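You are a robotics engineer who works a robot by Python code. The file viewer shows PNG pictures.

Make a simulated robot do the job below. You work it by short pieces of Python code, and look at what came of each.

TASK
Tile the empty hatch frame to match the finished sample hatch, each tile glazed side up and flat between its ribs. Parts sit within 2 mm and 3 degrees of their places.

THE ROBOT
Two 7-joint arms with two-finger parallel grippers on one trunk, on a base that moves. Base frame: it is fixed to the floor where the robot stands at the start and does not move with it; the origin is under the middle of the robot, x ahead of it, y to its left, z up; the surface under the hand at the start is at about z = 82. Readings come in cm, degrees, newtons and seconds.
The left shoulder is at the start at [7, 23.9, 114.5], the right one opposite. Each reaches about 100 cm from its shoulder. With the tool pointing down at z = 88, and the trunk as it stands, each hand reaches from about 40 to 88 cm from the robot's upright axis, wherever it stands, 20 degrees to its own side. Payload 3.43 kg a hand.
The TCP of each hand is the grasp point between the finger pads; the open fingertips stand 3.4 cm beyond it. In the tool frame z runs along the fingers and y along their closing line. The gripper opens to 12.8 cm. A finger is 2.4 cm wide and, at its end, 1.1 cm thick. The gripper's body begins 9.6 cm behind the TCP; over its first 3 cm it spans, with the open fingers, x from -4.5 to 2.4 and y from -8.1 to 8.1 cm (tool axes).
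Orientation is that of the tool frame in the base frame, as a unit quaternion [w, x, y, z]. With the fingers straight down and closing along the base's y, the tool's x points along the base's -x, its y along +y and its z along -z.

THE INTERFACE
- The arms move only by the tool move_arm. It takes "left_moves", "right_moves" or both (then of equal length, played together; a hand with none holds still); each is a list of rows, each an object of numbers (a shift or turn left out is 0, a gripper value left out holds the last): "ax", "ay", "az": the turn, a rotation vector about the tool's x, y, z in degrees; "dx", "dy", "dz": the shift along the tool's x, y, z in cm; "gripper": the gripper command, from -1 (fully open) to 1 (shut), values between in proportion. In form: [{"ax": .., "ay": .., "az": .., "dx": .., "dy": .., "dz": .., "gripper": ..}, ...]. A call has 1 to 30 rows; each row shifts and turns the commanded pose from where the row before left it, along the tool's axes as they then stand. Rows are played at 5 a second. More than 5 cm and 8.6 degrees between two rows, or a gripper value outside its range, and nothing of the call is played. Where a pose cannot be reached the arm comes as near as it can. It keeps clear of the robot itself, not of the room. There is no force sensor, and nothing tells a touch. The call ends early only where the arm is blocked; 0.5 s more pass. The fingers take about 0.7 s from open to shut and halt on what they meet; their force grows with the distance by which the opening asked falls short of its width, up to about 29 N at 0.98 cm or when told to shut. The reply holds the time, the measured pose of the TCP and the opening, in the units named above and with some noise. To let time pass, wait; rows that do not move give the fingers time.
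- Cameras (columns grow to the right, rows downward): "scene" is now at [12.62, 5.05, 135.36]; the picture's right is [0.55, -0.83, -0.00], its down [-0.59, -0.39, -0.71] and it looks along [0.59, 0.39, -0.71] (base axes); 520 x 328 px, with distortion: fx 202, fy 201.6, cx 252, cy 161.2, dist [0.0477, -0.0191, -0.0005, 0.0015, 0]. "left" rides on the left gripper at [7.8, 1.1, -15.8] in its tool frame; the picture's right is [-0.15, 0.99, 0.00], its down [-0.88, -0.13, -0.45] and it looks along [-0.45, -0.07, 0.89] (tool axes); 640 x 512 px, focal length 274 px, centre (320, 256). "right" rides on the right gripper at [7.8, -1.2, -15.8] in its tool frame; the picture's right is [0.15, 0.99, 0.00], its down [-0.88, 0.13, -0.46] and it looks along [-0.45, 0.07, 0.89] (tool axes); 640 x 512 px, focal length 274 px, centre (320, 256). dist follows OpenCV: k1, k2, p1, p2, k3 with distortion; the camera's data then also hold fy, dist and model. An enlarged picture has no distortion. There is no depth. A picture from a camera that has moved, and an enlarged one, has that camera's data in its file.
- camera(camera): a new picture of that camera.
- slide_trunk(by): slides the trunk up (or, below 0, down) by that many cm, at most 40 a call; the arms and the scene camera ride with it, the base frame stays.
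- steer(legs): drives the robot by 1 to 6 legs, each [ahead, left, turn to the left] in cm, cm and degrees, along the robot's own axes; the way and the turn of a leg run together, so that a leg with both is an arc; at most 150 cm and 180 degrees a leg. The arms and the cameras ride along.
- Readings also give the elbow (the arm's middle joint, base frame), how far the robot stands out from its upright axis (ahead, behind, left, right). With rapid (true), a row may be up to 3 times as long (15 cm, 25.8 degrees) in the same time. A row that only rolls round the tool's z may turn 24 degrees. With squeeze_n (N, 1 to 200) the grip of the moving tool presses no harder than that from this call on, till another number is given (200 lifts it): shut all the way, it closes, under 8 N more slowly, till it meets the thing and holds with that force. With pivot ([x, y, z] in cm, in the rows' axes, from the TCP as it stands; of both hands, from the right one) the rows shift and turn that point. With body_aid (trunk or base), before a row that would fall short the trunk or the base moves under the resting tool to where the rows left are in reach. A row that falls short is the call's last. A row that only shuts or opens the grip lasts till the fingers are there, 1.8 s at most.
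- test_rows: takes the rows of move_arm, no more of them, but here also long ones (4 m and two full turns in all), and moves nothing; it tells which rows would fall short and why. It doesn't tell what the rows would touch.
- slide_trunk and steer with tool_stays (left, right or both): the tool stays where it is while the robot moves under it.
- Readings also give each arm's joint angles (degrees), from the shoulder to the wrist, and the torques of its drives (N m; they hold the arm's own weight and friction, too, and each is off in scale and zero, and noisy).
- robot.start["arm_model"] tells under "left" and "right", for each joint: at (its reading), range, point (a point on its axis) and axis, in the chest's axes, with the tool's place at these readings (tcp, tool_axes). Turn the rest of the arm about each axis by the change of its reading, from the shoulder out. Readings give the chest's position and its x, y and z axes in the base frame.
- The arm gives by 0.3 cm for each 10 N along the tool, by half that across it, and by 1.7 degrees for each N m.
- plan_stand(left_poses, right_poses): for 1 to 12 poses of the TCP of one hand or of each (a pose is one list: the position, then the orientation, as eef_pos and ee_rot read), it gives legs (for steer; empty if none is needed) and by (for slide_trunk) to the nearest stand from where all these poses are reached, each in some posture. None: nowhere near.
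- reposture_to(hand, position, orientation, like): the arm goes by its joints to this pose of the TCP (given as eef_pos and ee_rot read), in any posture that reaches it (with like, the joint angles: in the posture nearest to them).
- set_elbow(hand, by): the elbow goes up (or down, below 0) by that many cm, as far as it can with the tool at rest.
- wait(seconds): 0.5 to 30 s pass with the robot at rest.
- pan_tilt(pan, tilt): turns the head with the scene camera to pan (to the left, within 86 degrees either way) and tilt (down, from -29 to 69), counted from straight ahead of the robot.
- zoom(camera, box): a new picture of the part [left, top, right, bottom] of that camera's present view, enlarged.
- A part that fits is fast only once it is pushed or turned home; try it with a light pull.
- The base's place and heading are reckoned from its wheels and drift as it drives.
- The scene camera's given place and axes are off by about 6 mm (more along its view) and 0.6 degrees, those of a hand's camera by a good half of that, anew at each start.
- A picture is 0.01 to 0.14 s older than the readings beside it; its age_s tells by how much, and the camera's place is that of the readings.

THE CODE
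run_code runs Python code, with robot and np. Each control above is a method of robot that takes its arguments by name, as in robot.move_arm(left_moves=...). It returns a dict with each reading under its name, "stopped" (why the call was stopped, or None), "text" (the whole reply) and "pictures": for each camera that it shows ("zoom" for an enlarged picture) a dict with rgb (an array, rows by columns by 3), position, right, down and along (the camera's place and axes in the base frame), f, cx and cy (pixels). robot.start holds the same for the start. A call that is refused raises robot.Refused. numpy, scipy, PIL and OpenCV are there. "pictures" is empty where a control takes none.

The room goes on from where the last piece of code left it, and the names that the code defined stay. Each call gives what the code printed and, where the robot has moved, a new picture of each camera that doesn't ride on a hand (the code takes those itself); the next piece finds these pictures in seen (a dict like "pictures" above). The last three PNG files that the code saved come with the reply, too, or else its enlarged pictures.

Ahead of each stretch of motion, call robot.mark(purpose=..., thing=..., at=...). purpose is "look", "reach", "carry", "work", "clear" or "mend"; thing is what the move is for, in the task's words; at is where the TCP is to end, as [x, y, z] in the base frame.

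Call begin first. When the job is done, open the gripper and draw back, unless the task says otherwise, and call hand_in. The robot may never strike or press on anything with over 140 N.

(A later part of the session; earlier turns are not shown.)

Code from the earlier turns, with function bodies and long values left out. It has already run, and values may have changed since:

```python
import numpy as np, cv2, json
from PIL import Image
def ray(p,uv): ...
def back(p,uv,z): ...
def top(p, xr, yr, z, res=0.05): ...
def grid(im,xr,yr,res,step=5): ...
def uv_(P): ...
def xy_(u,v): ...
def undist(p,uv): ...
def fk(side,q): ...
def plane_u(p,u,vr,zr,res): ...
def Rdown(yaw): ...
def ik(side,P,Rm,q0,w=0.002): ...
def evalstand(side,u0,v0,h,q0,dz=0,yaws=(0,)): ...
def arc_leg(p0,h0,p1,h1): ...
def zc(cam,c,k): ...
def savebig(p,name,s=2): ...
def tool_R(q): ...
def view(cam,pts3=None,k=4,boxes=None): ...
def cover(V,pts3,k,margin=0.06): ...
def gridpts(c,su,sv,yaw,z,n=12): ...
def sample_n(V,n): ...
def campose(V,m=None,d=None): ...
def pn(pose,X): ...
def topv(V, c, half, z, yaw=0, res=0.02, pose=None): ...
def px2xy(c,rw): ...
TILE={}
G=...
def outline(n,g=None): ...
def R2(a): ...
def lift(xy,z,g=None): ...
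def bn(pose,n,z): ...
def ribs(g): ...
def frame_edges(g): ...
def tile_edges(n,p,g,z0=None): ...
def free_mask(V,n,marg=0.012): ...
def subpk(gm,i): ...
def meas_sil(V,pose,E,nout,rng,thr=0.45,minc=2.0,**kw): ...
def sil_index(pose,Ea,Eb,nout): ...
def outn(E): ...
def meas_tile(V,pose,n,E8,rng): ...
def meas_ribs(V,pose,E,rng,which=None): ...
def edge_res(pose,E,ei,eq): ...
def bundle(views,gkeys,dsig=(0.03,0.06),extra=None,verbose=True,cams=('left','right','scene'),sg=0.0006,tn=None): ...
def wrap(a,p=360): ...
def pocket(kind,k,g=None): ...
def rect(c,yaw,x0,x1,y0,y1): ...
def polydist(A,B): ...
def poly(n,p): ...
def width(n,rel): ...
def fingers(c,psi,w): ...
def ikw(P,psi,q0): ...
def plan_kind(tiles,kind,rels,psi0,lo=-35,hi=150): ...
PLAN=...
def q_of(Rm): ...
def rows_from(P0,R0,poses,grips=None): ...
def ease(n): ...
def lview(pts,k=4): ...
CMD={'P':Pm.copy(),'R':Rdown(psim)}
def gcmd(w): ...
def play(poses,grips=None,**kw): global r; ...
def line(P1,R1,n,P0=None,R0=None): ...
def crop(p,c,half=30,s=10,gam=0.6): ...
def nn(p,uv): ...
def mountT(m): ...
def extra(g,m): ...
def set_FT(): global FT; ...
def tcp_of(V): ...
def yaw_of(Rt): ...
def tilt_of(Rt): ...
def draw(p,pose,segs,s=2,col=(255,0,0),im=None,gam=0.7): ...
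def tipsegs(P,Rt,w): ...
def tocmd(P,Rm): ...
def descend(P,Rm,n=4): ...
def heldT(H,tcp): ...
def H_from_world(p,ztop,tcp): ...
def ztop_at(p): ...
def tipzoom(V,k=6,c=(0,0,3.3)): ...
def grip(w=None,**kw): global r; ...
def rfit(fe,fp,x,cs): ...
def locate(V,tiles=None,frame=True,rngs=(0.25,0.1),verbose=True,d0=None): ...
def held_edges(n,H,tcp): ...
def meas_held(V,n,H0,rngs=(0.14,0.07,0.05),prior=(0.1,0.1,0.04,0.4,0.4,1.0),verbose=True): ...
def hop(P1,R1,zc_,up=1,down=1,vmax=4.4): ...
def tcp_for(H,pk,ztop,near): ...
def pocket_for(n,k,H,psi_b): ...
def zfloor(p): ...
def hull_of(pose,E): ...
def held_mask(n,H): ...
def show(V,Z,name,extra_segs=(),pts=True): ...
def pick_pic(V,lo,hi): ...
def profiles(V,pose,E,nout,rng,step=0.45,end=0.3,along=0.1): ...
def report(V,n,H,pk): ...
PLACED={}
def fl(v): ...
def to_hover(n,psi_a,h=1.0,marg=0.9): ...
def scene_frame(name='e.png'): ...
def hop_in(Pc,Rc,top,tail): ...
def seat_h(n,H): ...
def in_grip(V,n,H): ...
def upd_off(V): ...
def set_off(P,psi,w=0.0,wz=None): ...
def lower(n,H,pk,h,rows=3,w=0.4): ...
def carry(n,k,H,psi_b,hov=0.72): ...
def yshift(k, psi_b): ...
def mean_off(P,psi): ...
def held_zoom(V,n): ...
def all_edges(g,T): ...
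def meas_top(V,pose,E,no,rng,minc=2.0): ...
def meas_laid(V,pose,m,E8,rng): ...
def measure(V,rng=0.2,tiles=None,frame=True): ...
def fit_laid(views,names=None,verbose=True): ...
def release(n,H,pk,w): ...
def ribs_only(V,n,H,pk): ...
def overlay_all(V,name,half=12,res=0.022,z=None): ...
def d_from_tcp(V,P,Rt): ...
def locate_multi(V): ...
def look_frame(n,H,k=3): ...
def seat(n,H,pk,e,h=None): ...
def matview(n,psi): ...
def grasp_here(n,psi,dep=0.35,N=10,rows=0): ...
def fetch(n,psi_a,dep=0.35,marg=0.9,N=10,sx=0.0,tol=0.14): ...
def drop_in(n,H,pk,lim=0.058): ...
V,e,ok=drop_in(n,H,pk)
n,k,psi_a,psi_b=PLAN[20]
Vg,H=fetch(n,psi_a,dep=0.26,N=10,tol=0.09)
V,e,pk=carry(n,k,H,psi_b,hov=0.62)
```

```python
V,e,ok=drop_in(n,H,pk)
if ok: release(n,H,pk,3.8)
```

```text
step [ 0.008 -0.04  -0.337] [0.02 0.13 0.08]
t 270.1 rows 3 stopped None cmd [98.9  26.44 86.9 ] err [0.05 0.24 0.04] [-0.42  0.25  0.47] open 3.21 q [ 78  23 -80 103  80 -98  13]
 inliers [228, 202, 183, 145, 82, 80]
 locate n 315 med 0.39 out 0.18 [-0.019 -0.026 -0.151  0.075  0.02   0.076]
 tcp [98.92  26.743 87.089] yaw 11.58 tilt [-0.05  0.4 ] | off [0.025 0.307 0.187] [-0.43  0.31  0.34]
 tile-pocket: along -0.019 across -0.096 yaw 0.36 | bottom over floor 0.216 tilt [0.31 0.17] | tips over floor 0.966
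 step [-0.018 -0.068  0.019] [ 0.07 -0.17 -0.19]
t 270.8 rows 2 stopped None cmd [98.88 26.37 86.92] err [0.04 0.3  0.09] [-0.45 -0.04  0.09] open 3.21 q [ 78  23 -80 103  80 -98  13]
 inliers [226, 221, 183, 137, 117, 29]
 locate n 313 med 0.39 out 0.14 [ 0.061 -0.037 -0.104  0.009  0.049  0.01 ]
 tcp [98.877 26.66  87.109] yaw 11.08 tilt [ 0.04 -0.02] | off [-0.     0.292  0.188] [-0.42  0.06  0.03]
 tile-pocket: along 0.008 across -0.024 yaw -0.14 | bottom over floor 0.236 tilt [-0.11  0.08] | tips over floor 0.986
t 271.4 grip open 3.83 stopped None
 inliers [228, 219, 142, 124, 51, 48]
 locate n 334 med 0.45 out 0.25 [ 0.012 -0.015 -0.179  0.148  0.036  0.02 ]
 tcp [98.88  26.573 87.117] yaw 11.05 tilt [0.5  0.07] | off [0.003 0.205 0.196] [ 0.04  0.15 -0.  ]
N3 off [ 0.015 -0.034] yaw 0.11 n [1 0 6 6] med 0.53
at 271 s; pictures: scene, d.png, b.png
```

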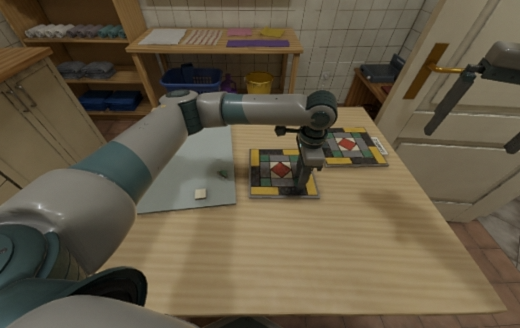

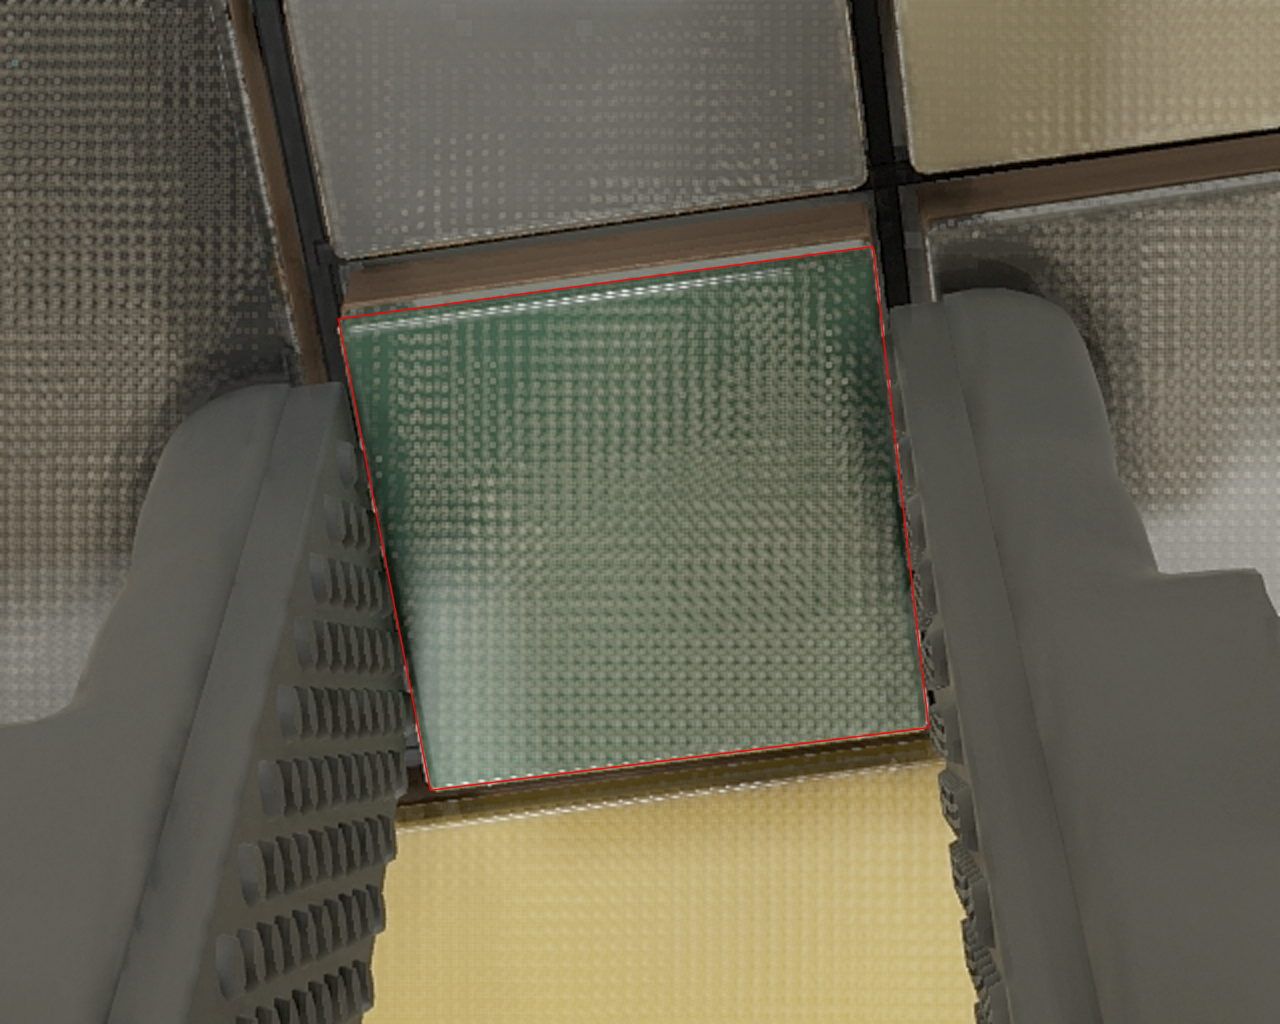

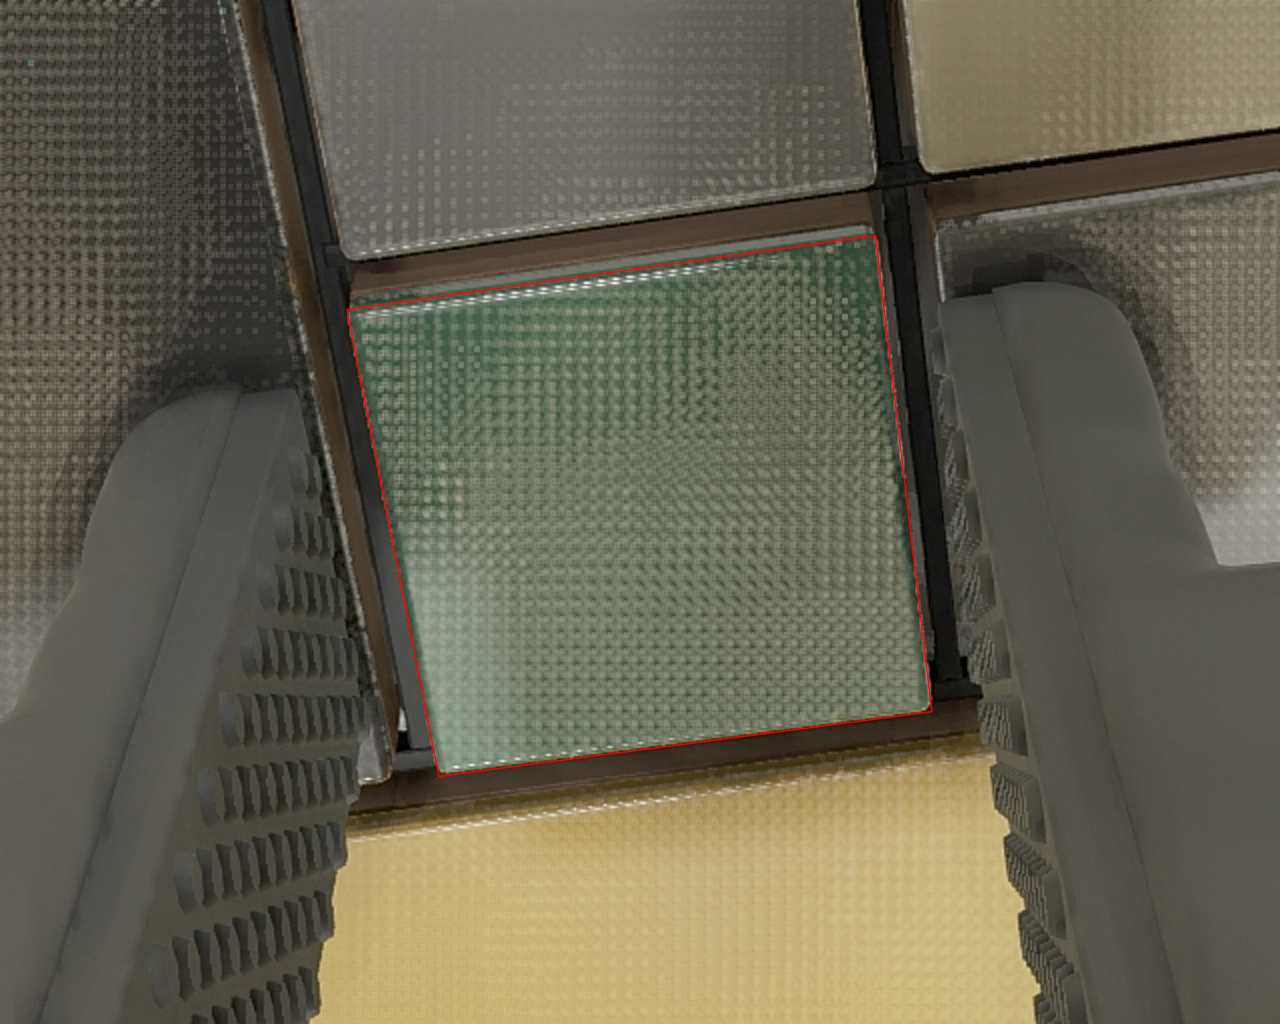

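```python
Pend=np.array([85.0,29.5,105.0])
robot.mark(purpose='clear',thing='tiled hatch frame',at=fl(Pend))
P0=CMD['P'].copy();c1=P0+[0,0,12];ps=[]
for s in ease(9): ps.append(((1-s)**2*P0+2*s*(1-s)*c1+s*s*Pend,CMD['R']))
print(np.round([a for a,_ in ps],1))
play(ps,[None,None]+[-1.0]*7)
frtop=gridpts((G['fx'],G['fy']),11.2,11.2,G['fyaw'],83.4)
FL=lview(frtop,5);FR=view('right',frtop,6);FS=view('scene',frtop,6);FR['open']=12.8
for W in (FL,FR,FS):
    W['hmask']=[];W['laid']=list(PLACED);best=None;E=all_edges(G,TILE)
    W['masks']=[hull_of(campose(W),tile_edges(m,q,G,G['fz'])) for m,q in PLACED.items()]
    for a in (-0.2,0,0.2):
        for b in (-0.2,0,0.2):
            locate(W,[],rngs=(0.3,0.12,0.1),d0=np.array([a,b,0,0,0,0.]),verbose=False)
            c=(abs(edge_res(campose(W),E,W['ei'],W['eq']))<0.0006).sum()
            if best is None or c>best[0]: best=(c,W['d'].copy())
    locate(W,[],rngs=(0.1,),d0=best[1]);print(W['cam'],len(W['zooms']),best[0])
overlay_all(FL,'oL.png');overlay_all(FR,'oR.png');overlay_all(FS,'oS.png')
```

```text
[[ 98.9  26.4  87.7]
 [ 98.7  26.4  89.9]
 [ 97.9  26.6  92.7]
 [ 96.5  26.9  95.9]
 [ 94.2  27.4  98.9]
 [ 91.3  28.1 101.5]
 [ 88.3  28.8 103.4]
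 [ 85.9  29.3 104.6]
 [ 85.   29.5 105. ]]
t 273.6 rows 9 stopped None cmd [ 85.   29.5 105. ] err [0.04 0.21 0.07] [-0.21 -0.13 -0.03] open 12.80 q [ 100   40  -82  106  102 -102    2]
 locate n 432 med 0.37 out 0.15 [-0.025 -0.046 -0.037  0.053 -0.027  0.056]
left 4 295
 locate n 370 med 0.24 out 0.12 [ 0.111  0.08  -0.022  0.008 -0.053  0.039]
right 6 265
 locate n 367 med 0.14 out 0.01 [ 0.005 -0.017 -0.044 -0.022 -0.004 -0.   ]
scene 2 296
at 274 s; pictures: scene, oL.png, oR.png, oS.png
```

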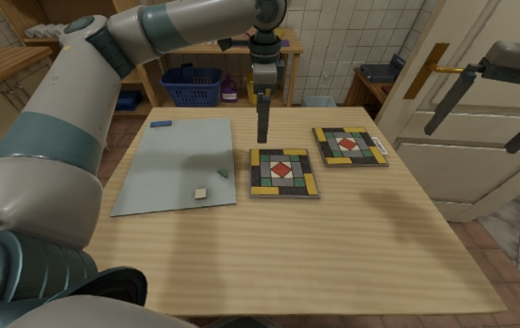

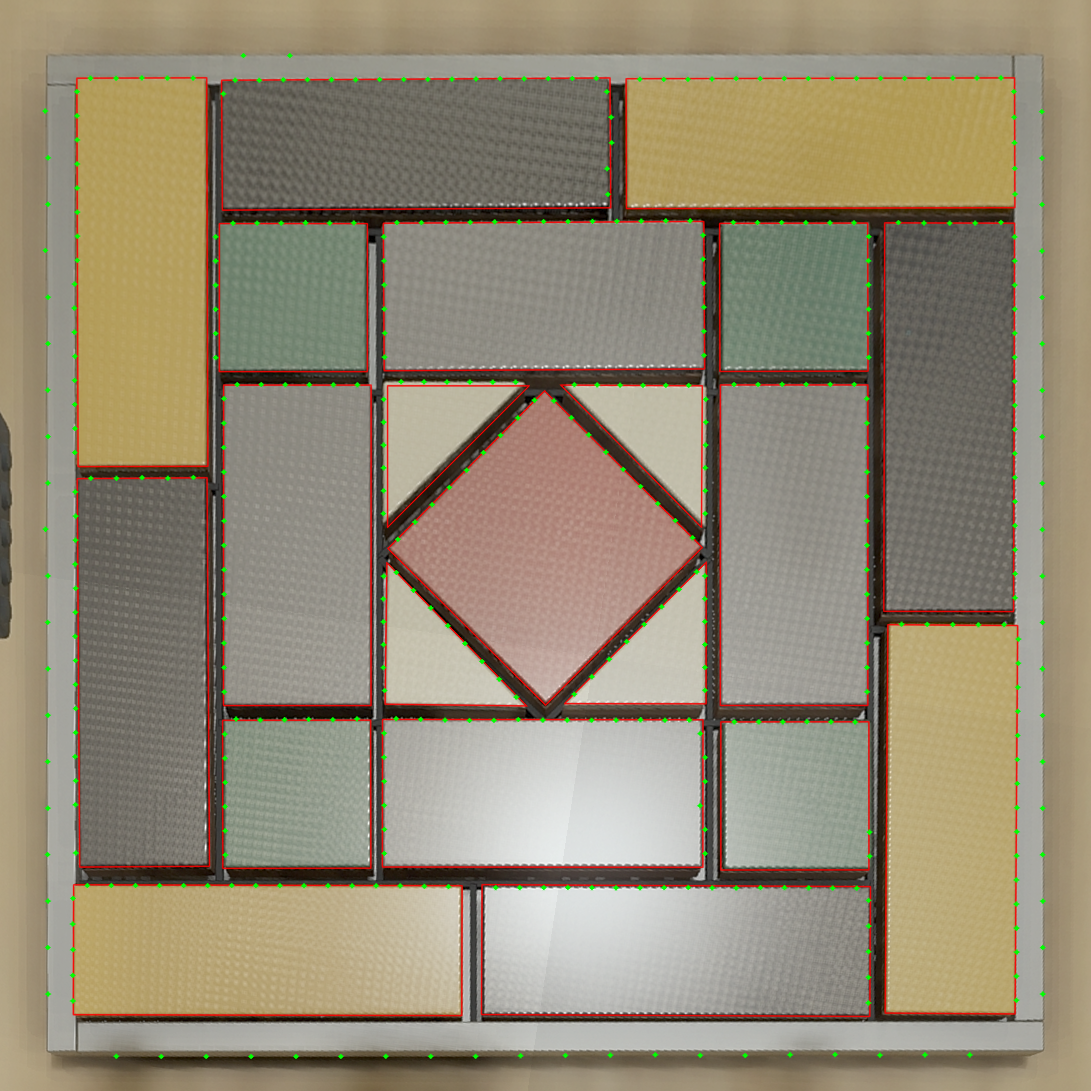

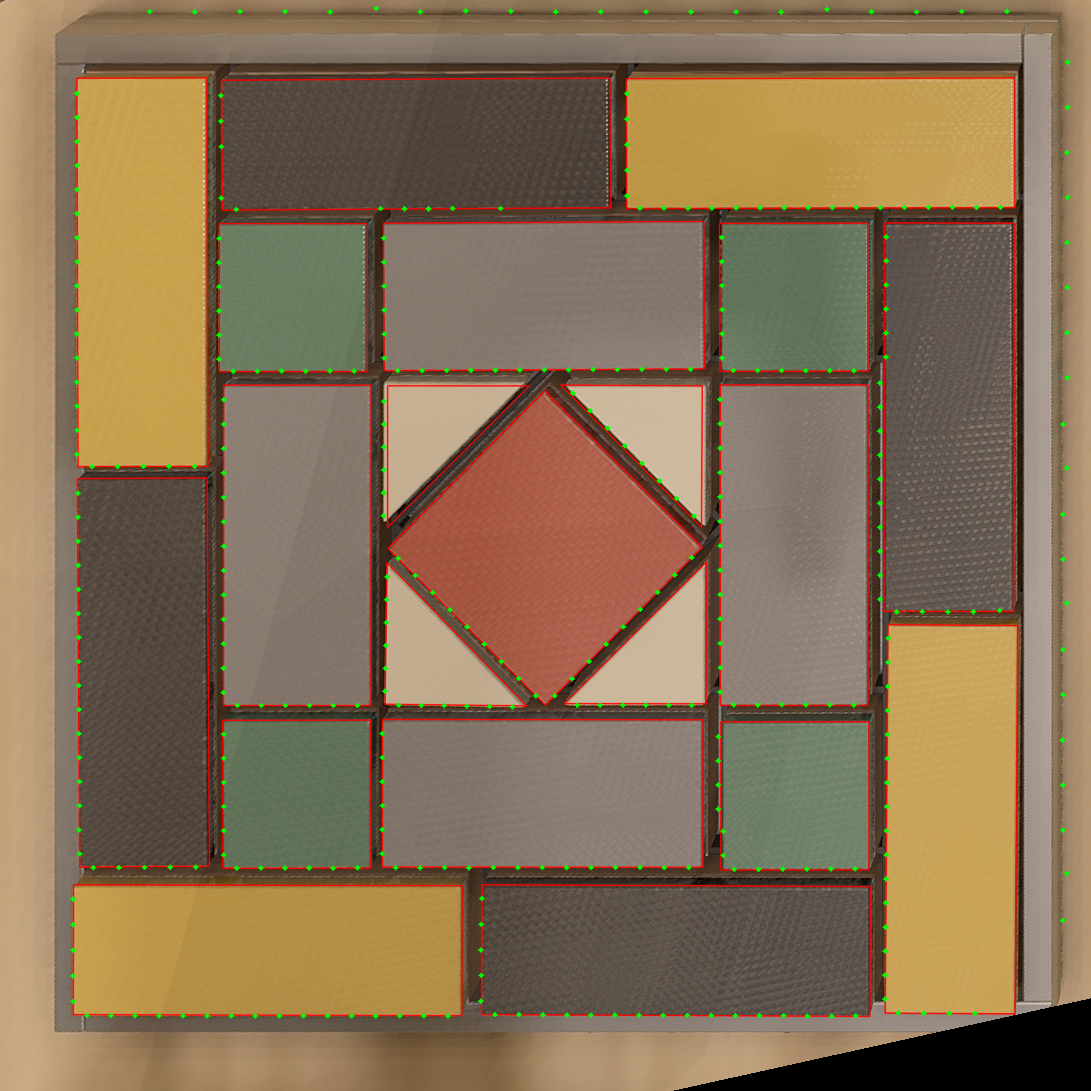

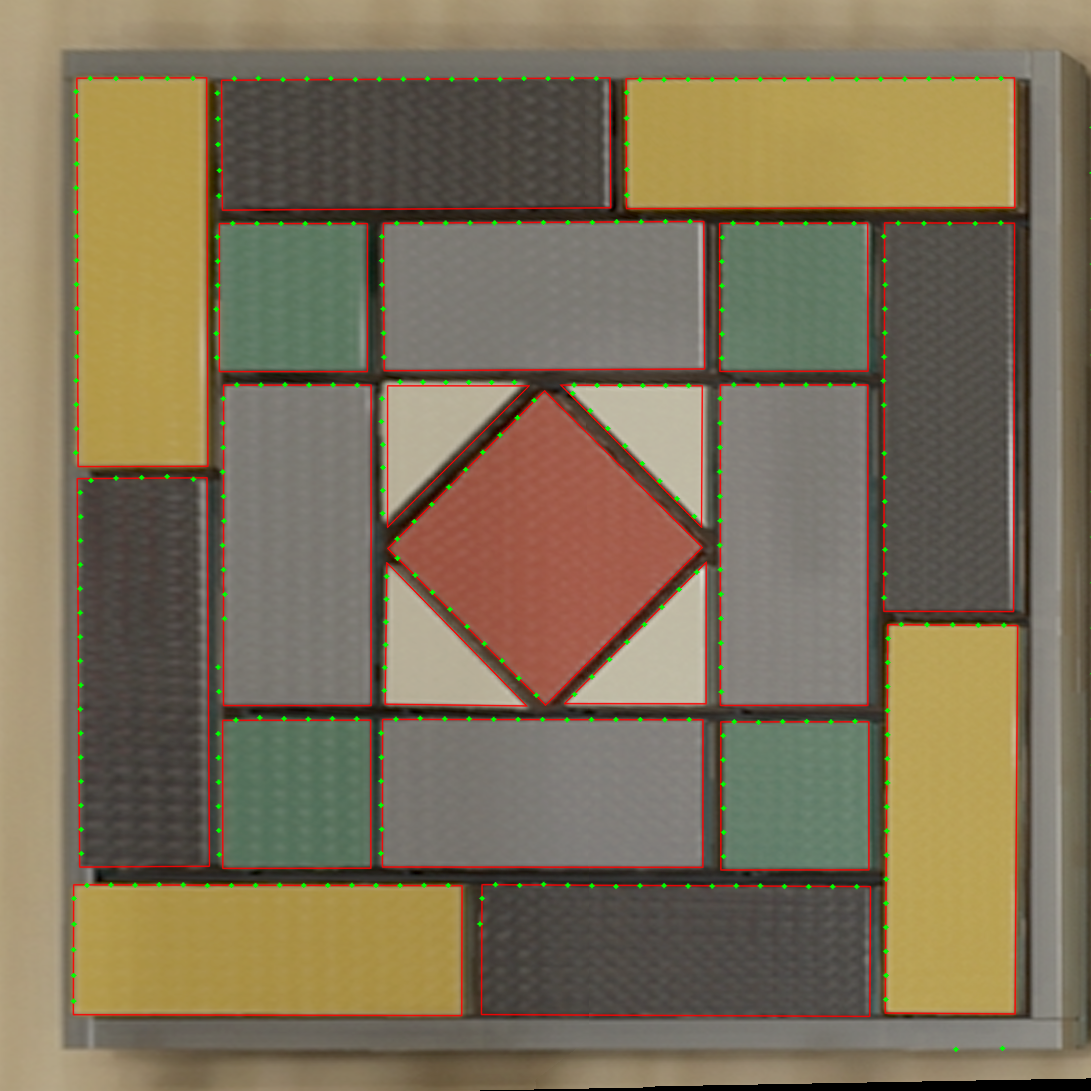

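```python
fit_laid([FL,FR,FS])
sc=(116.0,49.8)
FS2=view('scene',np.r_[gridpts(sc,14,14,11,83.6),frtop],6)
a=topv(FS2,(G['fx'],G['fy']),13,83.65,G['fyaw'],0.04,pose=campose(FS));b=topv(FS2,sc,13,83.65,G['fyaw'],0.04,pose=campose(FS))
Image.fromarray(np.hstack([a,b])).save('cmp.png')
Z=robot.zoom(camera='scene',box=[100,100,400,225])['pictures']['zoom'];savebig(Z,'e.png',2.4)
```

```text
D3 off [-0.05  -0.013] yaw 0.04 n [48  5  0 10] med 0.73
D2 off [0.012 0.011] yaw -0.00 n [24  5 16 10] med 0.12
D1 off [-0.01  -0.039] yaw -0.18 n [16  5 32  8] med 0.36
D4 off [-0.03 -0.03] yaw 0.19 n [16  5 32 11] med 0.15
Y1 off [ 0.012 -0.015] yaw 0.15 n [16  5 32 10] med 0.22
Y2 off [-0.089 -0.027] yaw -0.08 n [16  0 32 15] med 0.07
Y4 off [-0.026  0.053] yaw -0.39 n [32  4 16 10] med 0.09
Y3 off [ 0.013 -0.018] yaw -0.15 n [48  5  0 10] med 0.11
T3 off [ 0.003 -0.03 ] yaw 0.02 n [16  6  6  0] med 0.05
T1 off [0.018 0.002] yaw -0.36 n [ 8 18  6  0] med 0.25
T2 off [-0.012  0.002] yaw -0.18 n [16  6 12  0] med 0.06
T4 off [0.022 0.089] yaw -0.07 n [ 8 12 18  0] med 0.08
R1 off [ 0.019 -0.042] yaw 0.22 n [18  9  9 18] med 0.09
G1 off [-0.025 -0.037] yaw 0.05 n [26  6 13 12] med 0.13
G2 off [-0.018  0.024] yaw 0.02 n [37  6  0 12] med 0.05
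G4 off [-0.039  0.014] yaw 0.28 n [13  6 26 18] med 0.12
G3 off [-0.039  0.036] yaw -0.02 n [13  6 26 18] med 0.17
N1 off [ 0.014 -0.004] yaw 0.08 n [ 6  2 12 11] med 0.27
N4 off [-0.086 -0.012] yaw 0.01 n [ 6  0 12 18] med 0.15
N2 off [0.04  0.035] yaw 0.03 n [ 6  0 12 15] med 0.23
N3 off [0.004 0.002] yaw -0.03 n [12  6  6 12] med 0.18
at 274 s; pictures: cmp.png, e.png
```

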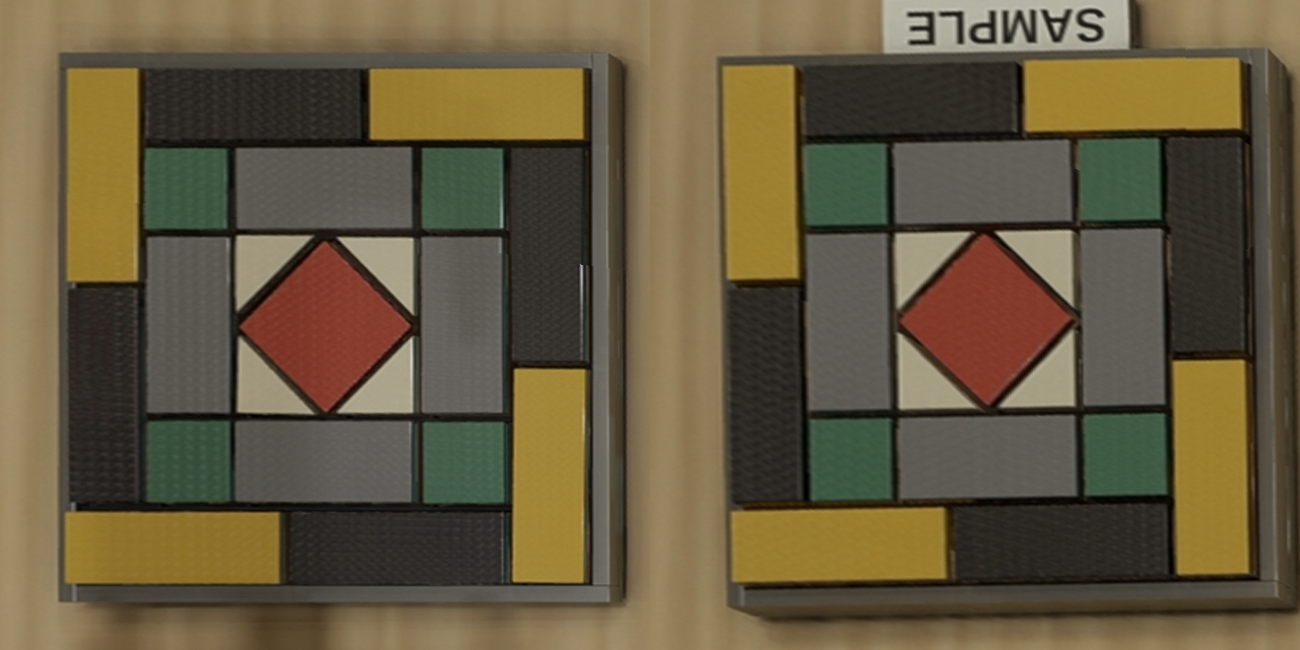

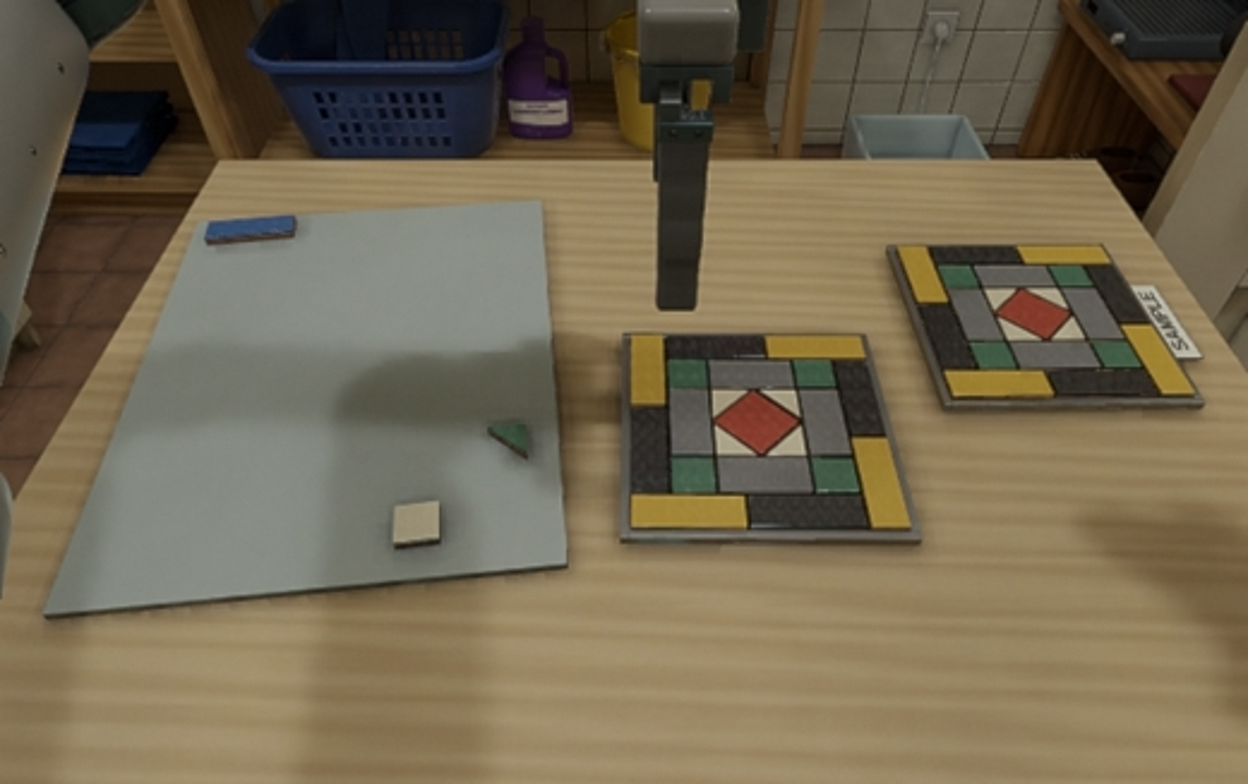

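Request:
hand_in()

```text
Handed in.
```

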